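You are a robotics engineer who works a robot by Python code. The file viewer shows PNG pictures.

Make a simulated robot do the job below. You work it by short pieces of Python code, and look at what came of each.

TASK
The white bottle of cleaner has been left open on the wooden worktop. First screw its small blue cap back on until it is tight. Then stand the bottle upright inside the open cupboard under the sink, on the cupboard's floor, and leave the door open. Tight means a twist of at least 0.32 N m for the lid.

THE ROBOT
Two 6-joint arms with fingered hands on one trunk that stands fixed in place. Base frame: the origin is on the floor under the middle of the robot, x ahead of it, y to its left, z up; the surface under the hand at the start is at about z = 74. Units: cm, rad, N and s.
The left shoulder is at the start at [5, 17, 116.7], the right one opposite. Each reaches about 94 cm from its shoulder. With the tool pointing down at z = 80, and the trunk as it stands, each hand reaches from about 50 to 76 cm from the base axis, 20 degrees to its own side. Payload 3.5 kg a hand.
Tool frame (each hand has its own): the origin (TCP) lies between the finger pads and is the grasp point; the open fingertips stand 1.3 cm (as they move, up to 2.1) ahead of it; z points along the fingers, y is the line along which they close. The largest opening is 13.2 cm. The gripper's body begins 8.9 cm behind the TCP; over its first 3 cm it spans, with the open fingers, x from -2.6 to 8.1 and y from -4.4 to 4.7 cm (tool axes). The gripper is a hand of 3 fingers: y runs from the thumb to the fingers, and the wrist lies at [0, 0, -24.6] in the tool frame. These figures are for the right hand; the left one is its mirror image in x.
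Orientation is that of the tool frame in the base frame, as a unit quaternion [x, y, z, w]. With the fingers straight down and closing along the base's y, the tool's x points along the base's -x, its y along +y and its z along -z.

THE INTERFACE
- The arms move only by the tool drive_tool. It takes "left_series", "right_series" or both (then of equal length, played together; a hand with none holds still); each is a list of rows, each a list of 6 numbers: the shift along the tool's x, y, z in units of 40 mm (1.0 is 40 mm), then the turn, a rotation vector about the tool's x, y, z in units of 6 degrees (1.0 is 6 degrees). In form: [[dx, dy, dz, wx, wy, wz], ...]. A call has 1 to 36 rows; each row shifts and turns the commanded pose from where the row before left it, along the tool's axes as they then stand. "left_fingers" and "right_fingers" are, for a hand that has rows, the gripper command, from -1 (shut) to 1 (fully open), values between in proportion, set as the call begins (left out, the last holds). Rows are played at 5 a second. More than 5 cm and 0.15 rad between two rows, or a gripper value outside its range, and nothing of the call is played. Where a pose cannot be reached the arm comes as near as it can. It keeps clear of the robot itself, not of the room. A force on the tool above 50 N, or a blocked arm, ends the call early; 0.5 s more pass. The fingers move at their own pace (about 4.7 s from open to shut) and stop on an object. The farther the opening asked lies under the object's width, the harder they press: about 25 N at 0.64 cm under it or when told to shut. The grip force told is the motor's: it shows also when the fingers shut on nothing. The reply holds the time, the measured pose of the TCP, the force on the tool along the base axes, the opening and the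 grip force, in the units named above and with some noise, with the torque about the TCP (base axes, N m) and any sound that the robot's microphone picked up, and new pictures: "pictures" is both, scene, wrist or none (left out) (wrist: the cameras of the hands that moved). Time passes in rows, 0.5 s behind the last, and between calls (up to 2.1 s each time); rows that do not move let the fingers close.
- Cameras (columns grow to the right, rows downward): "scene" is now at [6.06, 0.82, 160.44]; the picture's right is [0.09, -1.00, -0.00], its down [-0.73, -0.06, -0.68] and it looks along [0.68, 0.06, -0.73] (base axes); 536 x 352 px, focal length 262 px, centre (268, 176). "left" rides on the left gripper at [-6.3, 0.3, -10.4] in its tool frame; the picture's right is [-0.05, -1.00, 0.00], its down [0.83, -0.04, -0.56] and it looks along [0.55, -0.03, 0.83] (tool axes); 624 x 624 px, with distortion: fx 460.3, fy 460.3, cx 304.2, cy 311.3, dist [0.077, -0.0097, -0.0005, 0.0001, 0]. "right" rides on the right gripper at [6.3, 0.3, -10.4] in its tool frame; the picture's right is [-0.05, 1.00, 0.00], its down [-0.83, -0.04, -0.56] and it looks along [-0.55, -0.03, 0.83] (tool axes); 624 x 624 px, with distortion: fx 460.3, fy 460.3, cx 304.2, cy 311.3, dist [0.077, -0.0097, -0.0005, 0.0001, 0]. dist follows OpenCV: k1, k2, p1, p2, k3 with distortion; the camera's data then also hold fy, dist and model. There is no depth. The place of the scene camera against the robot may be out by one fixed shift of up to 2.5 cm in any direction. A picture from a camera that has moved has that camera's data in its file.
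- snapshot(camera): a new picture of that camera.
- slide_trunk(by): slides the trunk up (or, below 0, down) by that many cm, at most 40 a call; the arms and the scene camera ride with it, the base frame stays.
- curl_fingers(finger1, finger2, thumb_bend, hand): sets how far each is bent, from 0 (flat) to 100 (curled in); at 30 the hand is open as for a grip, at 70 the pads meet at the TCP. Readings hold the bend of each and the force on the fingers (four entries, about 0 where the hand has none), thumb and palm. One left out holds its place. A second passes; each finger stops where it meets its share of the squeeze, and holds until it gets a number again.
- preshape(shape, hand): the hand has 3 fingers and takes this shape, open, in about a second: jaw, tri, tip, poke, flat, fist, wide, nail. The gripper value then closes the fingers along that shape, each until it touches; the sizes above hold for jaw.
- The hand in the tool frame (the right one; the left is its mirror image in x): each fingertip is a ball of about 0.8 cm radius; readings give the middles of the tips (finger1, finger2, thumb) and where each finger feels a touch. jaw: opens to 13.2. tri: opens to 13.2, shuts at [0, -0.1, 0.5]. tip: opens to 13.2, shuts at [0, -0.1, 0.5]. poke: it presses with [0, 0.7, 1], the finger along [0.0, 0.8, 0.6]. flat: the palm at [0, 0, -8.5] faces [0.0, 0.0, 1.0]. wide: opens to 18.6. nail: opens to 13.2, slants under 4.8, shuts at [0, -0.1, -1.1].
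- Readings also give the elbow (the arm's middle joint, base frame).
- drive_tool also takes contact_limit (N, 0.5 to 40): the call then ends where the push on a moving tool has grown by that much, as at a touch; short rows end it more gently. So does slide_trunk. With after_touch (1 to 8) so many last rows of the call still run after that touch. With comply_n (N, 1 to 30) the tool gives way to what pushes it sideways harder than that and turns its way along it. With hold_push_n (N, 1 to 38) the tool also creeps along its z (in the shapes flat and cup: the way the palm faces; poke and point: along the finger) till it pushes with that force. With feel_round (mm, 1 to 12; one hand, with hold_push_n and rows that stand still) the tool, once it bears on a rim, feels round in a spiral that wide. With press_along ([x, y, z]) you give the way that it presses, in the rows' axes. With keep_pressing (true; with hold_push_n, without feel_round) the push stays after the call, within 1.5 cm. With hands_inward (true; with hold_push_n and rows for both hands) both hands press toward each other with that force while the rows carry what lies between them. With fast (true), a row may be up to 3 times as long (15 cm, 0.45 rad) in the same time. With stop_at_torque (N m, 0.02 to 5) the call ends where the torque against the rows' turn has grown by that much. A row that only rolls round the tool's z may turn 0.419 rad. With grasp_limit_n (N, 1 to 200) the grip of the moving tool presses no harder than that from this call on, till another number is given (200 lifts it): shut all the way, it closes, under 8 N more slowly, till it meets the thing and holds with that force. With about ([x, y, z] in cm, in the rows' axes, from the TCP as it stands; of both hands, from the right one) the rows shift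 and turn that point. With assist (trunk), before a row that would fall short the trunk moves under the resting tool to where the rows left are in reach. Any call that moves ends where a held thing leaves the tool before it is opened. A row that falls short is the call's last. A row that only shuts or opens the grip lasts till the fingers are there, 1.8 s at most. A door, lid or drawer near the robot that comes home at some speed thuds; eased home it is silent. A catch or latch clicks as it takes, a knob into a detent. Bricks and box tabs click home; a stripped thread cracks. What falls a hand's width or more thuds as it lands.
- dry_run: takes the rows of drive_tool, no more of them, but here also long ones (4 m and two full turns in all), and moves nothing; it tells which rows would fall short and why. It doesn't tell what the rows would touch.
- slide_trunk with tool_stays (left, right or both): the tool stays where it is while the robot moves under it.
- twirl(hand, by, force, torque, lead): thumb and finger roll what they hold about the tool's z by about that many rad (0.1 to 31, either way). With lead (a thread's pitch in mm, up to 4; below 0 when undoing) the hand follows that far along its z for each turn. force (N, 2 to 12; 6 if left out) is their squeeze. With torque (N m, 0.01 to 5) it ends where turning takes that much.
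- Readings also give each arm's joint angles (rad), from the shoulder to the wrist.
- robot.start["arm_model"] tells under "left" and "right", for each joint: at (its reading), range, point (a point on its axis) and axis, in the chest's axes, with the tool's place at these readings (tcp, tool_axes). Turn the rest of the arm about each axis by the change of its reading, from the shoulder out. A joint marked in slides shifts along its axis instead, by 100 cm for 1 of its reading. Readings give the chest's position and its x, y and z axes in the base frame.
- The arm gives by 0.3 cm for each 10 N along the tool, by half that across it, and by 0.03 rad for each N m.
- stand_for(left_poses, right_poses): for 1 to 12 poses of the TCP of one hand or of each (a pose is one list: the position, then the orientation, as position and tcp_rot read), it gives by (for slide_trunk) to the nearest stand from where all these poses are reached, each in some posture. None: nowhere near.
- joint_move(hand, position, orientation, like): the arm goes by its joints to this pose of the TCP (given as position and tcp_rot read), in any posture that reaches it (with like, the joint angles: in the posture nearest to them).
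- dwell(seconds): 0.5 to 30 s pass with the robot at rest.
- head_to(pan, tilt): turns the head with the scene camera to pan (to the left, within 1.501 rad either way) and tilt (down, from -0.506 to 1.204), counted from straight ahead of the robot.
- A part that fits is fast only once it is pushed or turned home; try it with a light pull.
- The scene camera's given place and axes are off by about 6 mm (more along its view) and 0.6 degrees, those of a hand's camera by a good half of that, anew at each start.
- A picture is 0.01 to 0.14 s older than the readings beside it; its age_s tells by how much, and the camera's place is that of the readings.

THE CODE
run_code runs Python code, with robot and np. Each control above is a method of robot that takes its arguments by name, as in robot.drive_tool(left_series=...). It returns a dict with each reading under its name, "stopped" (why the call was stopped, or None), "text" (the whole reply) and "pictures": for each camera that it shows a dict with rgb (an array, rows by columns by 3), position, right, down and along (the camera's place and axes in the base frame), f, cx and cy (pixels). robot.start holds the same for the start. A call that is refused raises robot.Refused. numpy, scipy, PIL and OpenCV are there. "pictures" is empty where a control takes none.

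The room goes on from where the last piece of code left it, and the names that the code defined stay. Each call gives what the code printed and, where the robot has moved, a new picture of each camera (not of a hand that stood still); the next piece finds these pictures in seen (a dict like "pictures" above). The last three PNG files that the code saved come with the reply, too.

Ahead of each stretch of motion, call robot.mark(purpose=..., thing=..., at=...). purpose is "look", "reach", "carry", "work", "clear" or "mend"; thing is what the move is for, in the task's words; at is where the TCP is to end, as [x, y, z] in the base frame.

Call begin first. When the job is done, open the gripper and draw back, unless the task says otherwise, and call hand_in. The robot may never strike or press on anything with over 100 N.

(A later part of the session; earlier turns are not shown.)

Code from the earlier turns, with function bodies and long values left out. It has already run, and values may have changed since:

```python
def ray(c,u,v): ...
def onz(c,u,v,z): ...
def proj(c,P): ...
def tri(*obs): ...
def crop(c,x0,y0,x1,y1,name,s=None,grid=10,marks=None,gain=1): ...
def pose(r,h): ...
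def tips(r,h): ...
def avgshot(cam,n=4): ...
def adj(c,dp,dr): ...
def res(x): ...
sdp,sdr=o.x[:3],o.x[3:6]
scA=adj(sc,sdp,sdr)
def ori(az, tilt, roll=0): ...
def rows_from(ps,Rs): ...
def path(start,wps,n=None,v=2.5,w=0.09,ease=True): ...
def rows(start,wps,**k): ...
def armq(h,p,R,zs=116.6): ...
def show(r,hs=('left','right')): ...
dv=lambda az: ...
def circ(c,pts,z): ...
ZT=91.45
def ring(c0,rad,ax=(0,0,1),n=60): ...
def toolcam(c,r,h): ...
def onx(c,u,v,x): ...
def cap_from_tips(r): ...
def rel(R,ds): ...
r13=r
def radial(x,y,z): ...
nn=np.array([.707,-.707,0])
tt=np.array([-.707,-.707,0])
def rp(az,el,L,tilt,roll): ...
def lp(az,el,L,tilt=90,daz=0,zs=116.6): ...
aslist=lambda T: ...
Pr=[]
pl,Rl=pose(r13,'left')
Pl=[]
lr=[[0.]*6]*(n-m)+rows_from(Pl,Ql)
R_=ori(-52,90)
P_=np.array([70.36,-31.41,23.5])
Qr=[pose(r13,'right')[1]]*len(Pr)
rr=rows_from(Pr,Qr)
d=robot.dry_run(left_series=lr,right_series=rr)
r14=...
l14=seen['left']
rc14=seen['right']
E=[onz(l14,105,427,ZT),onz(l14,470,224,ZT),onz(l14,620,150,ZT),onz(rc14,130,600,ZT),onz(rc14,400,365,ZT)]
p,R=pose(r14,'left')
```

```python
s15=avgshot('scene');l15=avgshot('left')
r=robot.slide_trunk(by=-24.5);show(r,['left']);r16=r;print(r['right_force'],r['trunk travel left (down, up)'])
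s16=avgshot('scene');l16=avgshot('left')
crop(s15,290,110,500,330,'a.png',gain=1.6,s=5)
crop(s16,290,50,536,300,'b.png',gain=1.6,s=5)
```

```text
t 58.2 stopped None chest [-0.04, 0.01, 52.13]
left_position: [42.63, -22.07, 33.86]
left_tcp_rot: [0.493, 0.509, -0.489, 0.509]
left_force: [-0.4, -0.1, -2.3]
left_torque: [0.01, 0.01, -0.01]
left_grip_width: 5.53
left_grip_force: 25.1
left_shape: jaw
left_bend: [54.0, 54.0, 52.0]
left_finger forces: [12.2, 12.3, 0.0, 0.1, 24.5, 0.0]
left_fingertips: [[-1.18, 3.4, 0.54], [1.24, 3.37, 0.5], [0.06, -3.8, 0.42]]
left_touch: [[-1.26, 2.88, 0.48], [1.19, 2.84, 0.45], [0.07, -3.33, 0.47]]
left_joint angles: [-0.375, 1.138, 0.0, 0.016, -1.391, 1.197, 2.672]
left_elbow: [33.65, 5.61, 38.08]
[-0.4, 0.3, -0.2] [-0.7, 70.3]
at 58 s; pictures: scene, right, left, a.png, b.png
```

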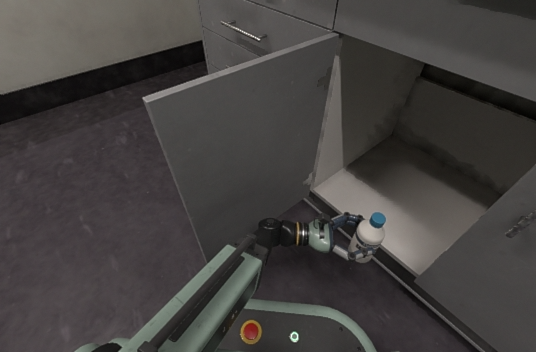

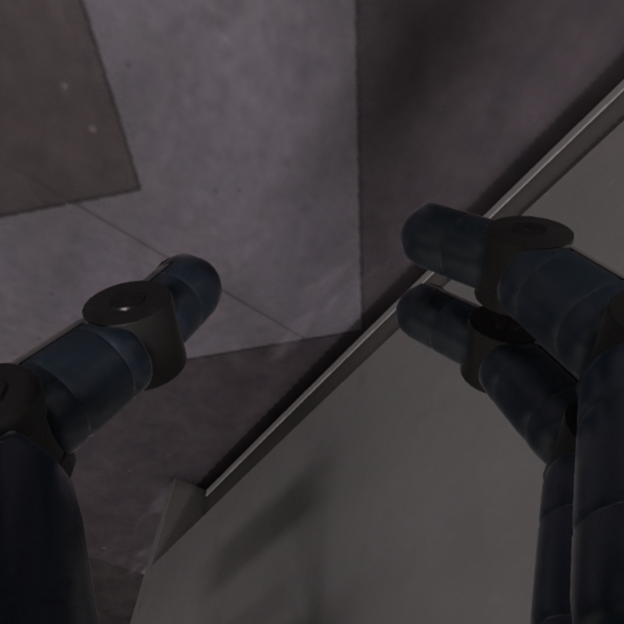

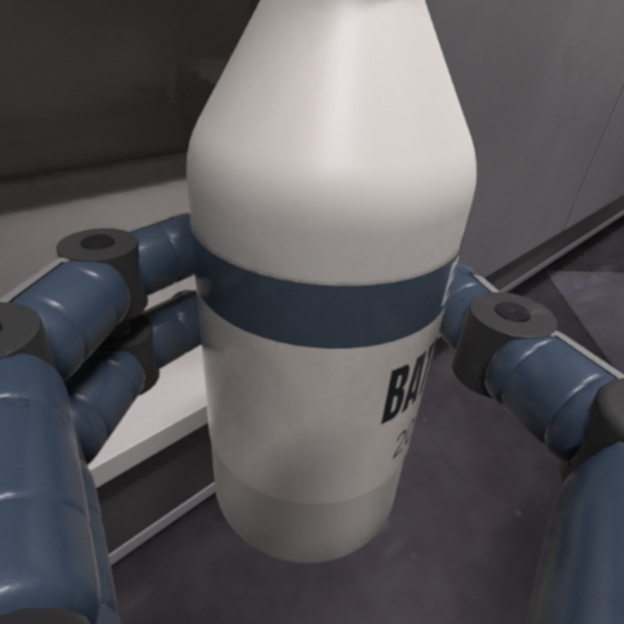

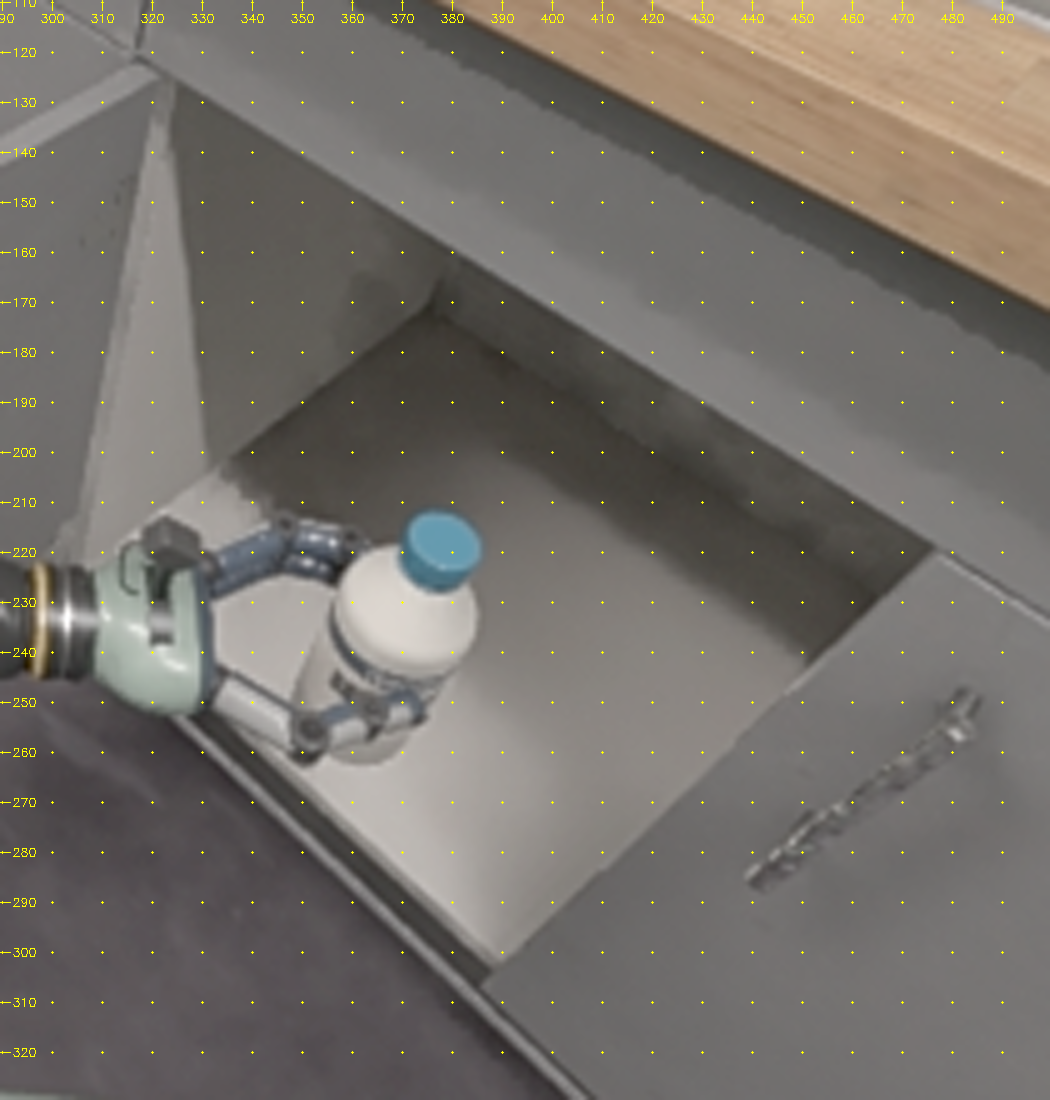

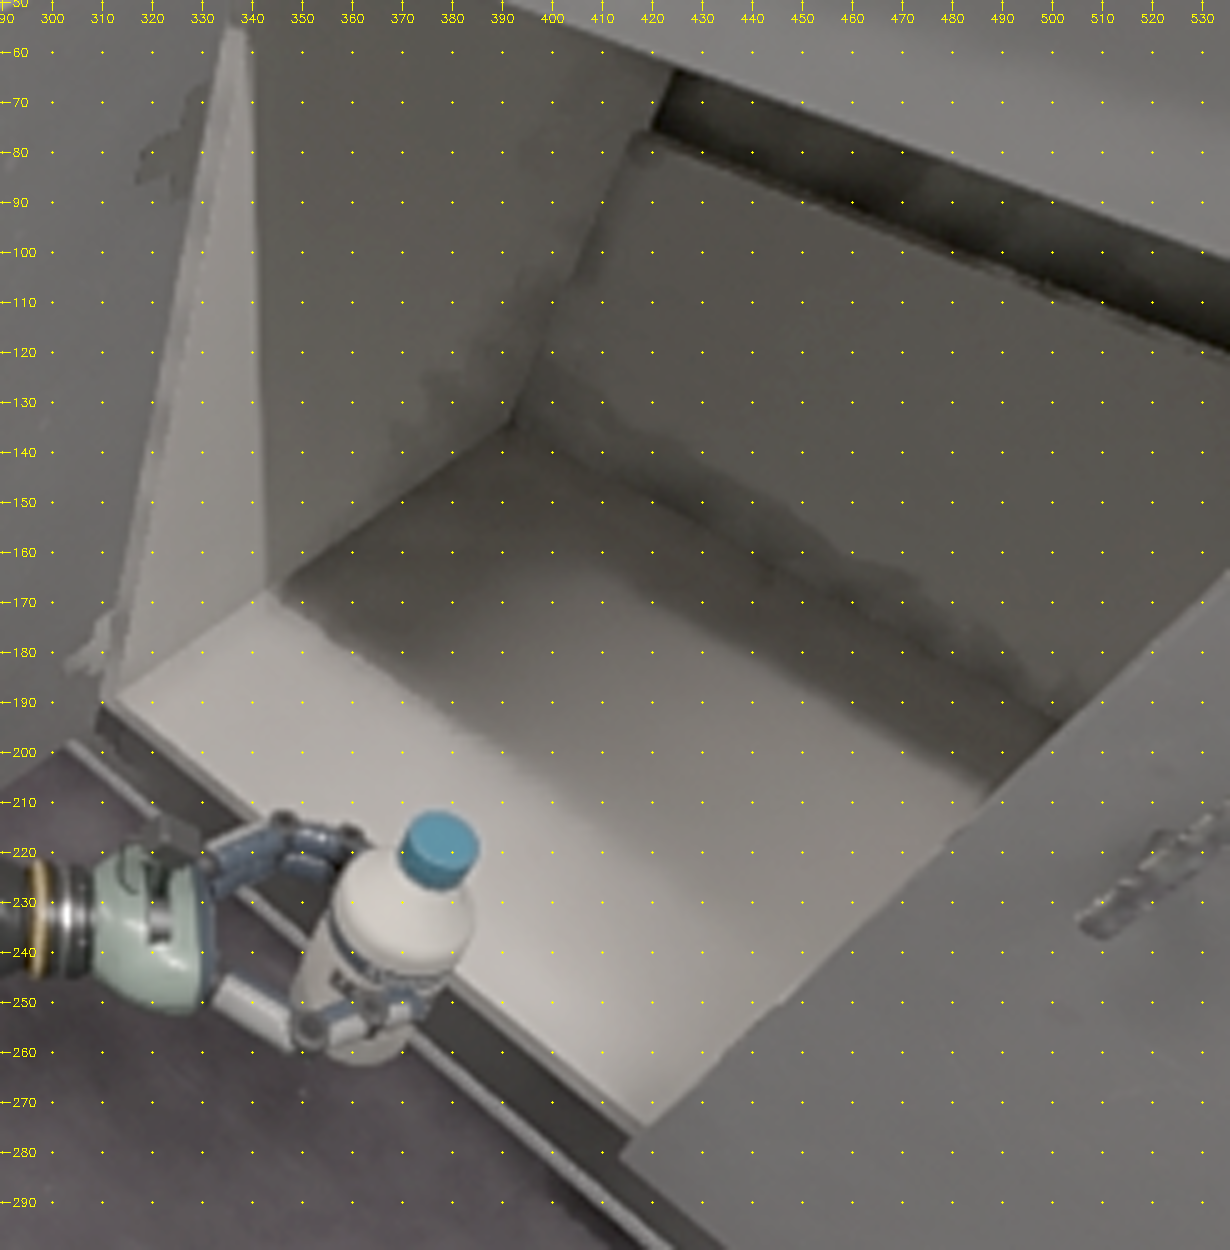

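```python
A15,A16=adj(s15,sdp,sdr),adj(s16,sdp,sdr)
print(tri((scA,298,262.5),(A16,313,188.5)),tri((A15,376,171),(A16,391.5,135)),tri((scA,358,332.5),(A15,385.5,307),(A16,413.5,280.5)))
for z in(13,14,15,16,17):
    print(z,[round(float(onz(c,u,v,z)@nn),1) for c,u,v in[(l15,182,622),(l15,263,553),(l16,95,470),(l16,205,405),(A16,313,188.5),(A16,419,275),(A15,390,302.5)]])
print('t range',onz(A16,313,188.5,15.5)@tt,onz(A16,419,275,15.5)@tt)
p,R=pose(r16,'left')
RT=ori(-54,90);PT=np.array([4.97,17,26.0])+57.5*dv(-33)+RT.apply([0,0,24.63]);print(PT,PT@nn,PT@tt)
mid=p+.6*(PT-p);mid[2]=30.5
ps,Rs=path((p,R),[(mid,ori(-66,90)),(PT,RT)],n=16)
lr=rows_from(ps,Rs)
print(np.array([armq('left',a,b,52.2) for a,b in zip(ps,Rs)])[::2])
print(robot.dry_run(left_series=lr+rel(RT,[[0,0,-.5]]*9))['text'])
```

```text
(array([ 72.64, -11.58,  16.77]), [0.12, 0.12]) (array([110.11, -50.06,  16.  ]), [0.03, 0.03]) (array([ 40.52, -40.64,  14.93]), [0.27, 0.21, 0.19])
13 [60.7, 60.6, 62.0, 62.4, 62.3, 61.7, 60.8]
14 [60.3, 60.2, 61.2, 61.5, 61.6, 61.0, 60.3]
15 [59.9, 59.8, 60.3, 60.6, 60.9, 60.3, 59.8]
16 [59.4, 59.3, 59.4, 59.7, 60.2, 59.6, 59.2]
17 [59.0, 58.9, 58.6, 58.9, 59.4, 58.9, 58.7]
t range -43.707447608843424 0.435450000381554
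[ 67.67 -34.24  26.  ] 72.05287384449066 -23.633507862556584
[[-21.46 -24.78  43.52  68.65 -79.87]
 [-22.48 -24.47  44.7   65.03 -78.  ]
 [-24.04 -24.18  46.56  59.68 -74.96]
 [-25.96 -24.01  48.98  53.27 -70.71]
 [-28.08 -23.95  51.83  46.51 -65.12]
 [-29.92 -23.89  55.04  40.74 -59.05]
 [-31.27 -24.03  58.35  36.61 -53.12]
 [-32.32 -24.29  61.21  33.63 -47.26]
 [-33.   -24.5   63.19  31.84 -42.79]]
every row is in reach
left fingertips at the last pose, as now bent (base frame): [[70.7, -32.9, 22.6], [70.7, -32.9, 20.2], [64.8, -37.0, 21.4]]
at 58 s; pictures: scene
```

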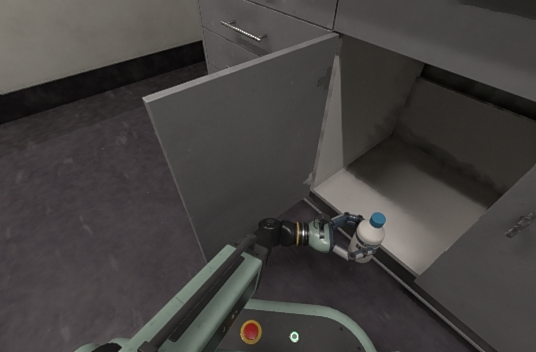

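```python
robot.mark(purpose='carry',thing='white bottle of cleaner',at=[float(PT[0]),float(PT[1]),23.9])
r=robot.drive_tool(left_series=lr);print(r['stopped'],r['left_position'],r['left_force'])
if r['stopped'] is None:
    r=robot.drive_tool(left_series=rel(RT,[[0,0,-.45]]*3+[[0,0,-.2]]*10),contact_limit=3)
show(r,['left']);r17=r
```

```text
None [67.68, -34.31, 25.98] [0.0, -0.1, -2.6]
t 63.6 stopped stopped in row 5 (left hand): the force on the tool changed by as much as was asked; the commanded pose now lies on the row's line, as far along as the tool got chest [-0.03, 0.01, 52.12]
left_position: [67.75, -34.43, 24.73]
left_tcp_rot: [0.321, 0.629, -0.321, 0.631]
left_force: [-0.1, -0.4, -0.8]
left_torque: [-0.01, -0.01, 0.01]
left_grip_width: 5.53
left_grip_force: 24.5
left_shape: jaw
left_bend: [54.0, 54.0, 52.0]
left_finger forces: [12.4, 12.4, 0.0, 0.0, 24.6, 0.1]
left_fingertips: [[-1.18, 3.4, 0.54], [1.24, 3.37, 0.5], [0.06, -3.8, 0.42]]
left_touch: [[-1.22, 2.93, 0.53], [1.25, 2.91, 0.39], [0.09, -3.35, 0.35]]
left_joint angles: [-0.578, 1.126, 0.0, 0.218, -0.724, 0.569, 2.211]
left_elbow: [45.58, -9.56, 29.13]
left joints allow a turn about the tool's z of: [5.236, -0.698]
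stopped in row 5 (left hand): the force on the tool changed by as much as was asked; the commanded pose now lies on the row's line, as far along as the tool got
at 64 s; pictures: scene, left
```

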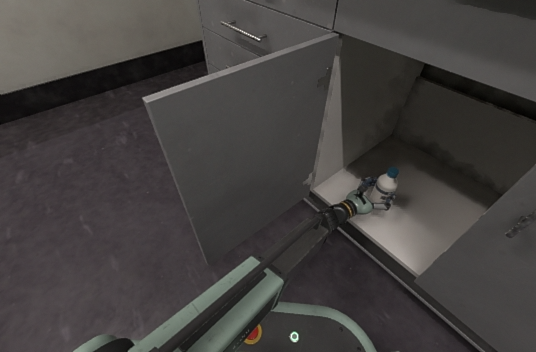

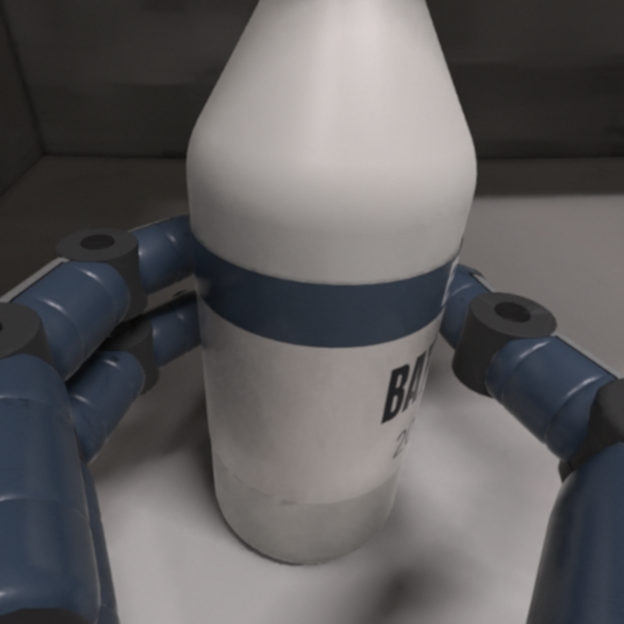

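```python
p,R=pose(r17,'left')
PB=p-18*dv(-52)+[0,0,6]
lr=rows((p,R),[(p-6*dv(-54)+[0,0,.8],R),(PB,R)],n=10)
d=robot.dry_run(left_series=lr);print(d['text'])
robot.mark(purpose='clear',thing='white bottle of cleaner',at=PB.tolist())
r=robot.drive_tool(left_series=[[0.]*6],left_fingers=0.7);print(r['left_grip_width'],r['left_force'],r['left_finger forces'])
if 'every row' in d['text'] and r['left_grip_width']>9:
    r=robot.drive_tool(left_series=lr,left_fingers=1);show(r);r18=r
    l18=avgshot('left');s18=avgshot('scene')
    crop(l18,230,40,430,240,'a.png',gain=1.6,s=5,grid=0)
```

```text
every row is in reach
left fingertips at the last pose, as now bent (base frame): [[59.6, -18.7, 32.0], [59.6, -18.7, 29.6], [53.8, -22.8, 30.8]]
11.2 [-0.7, -0.6, -0.1] [0.0, 0.0, 0.1, 0.1, 0.0, 0.1]
t 68.2 stopped None chest [-0.04, 0.01, 52.13]
left_position: [56.53, -20.15, 30.7]
left_tcp_rot: [0.321, 0.63, -0.321, 0.63]
left_force: [0.7, 0.7, -0.3]
left_torque: [0.0, -0.02, 0.0]
left_grip_width: 13.13
left_grip_force: 0.0
left_shape: jaw
left_bend: [30.0, 30.0, 30.0]
left_finger forces: [0.0, 0.0, 0.1, 0.0, 0.0, 0.0]
left_fingertips: [[-1.22, 7.45, 0.5], [1.26, 7.41, 0.48], [0.01, -7.5, 0.39]]
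left_joint angles: [-0.435, 1.087, 0.0, 0.042, -0.871, 0.688, 2.314]
left_elbow: [34.17, 3.25, 35.51]
right_position: [-4.12, -56.91, 42.25]
right_tcp_rot: [0.739, 0.673, 0.002, 0.001]
right_force: [0.0, 0.3, 0.2]
right_torque: [0.02, 0.01, 0.01]
right_grip_width: 4.7
right_grip_force: 0.1
right_shape: jaw
right_bend: [56.0, 56.0, 56.0]
right_finger forces: [0.0, 0.1, 0.0, 0.1, 0.0, 0.0]
right_fingertips: [[1.17, 3.14, 0.45], [-1.24, 3.13, 0.46], [0.05, -3.21, 0.39]]
right_joint angles: [1.798, 1.918, 0.0, 0.014, 0.005, -1.918, -1.702]
right_elbow: [-2.01, -47.66, 63.41]
left joints allow a turn about the tool's z of: [5.236, -0.698]
at 68 s; pictures: scene, left, a.png
```

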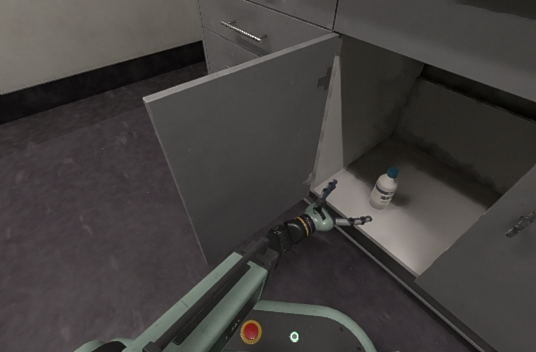

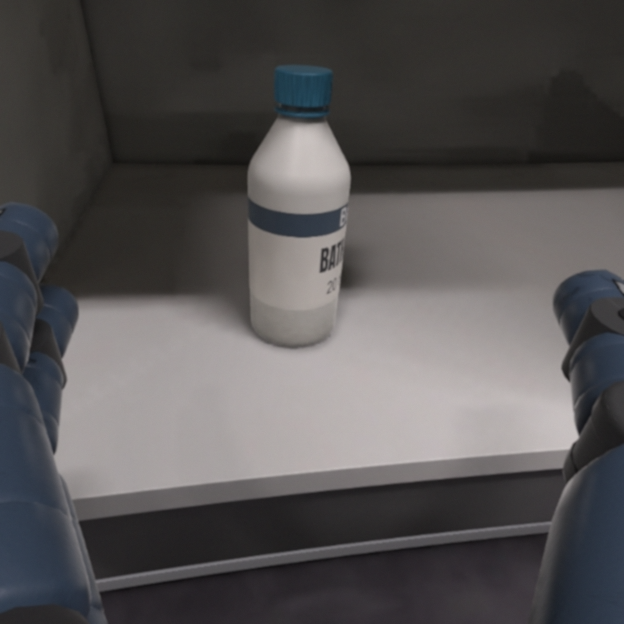

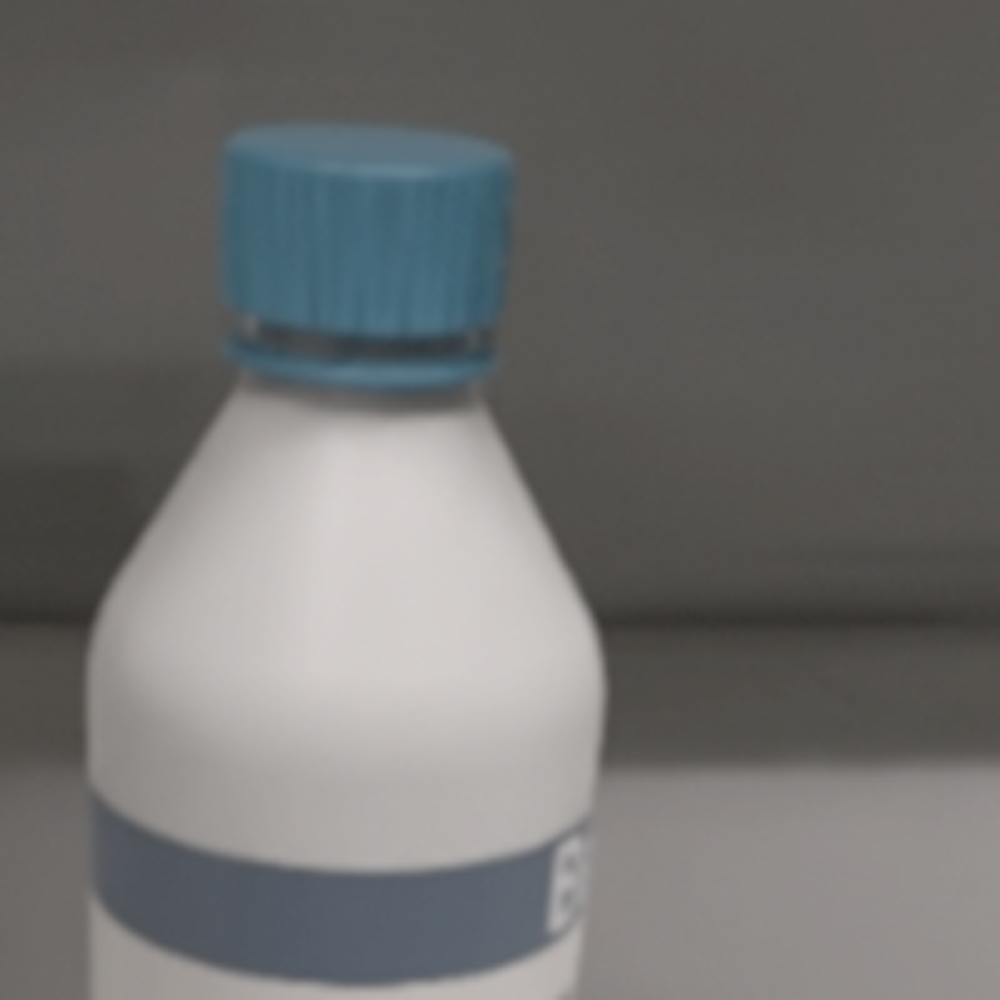

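Request:
hand_in()

```text
Handed in.
```

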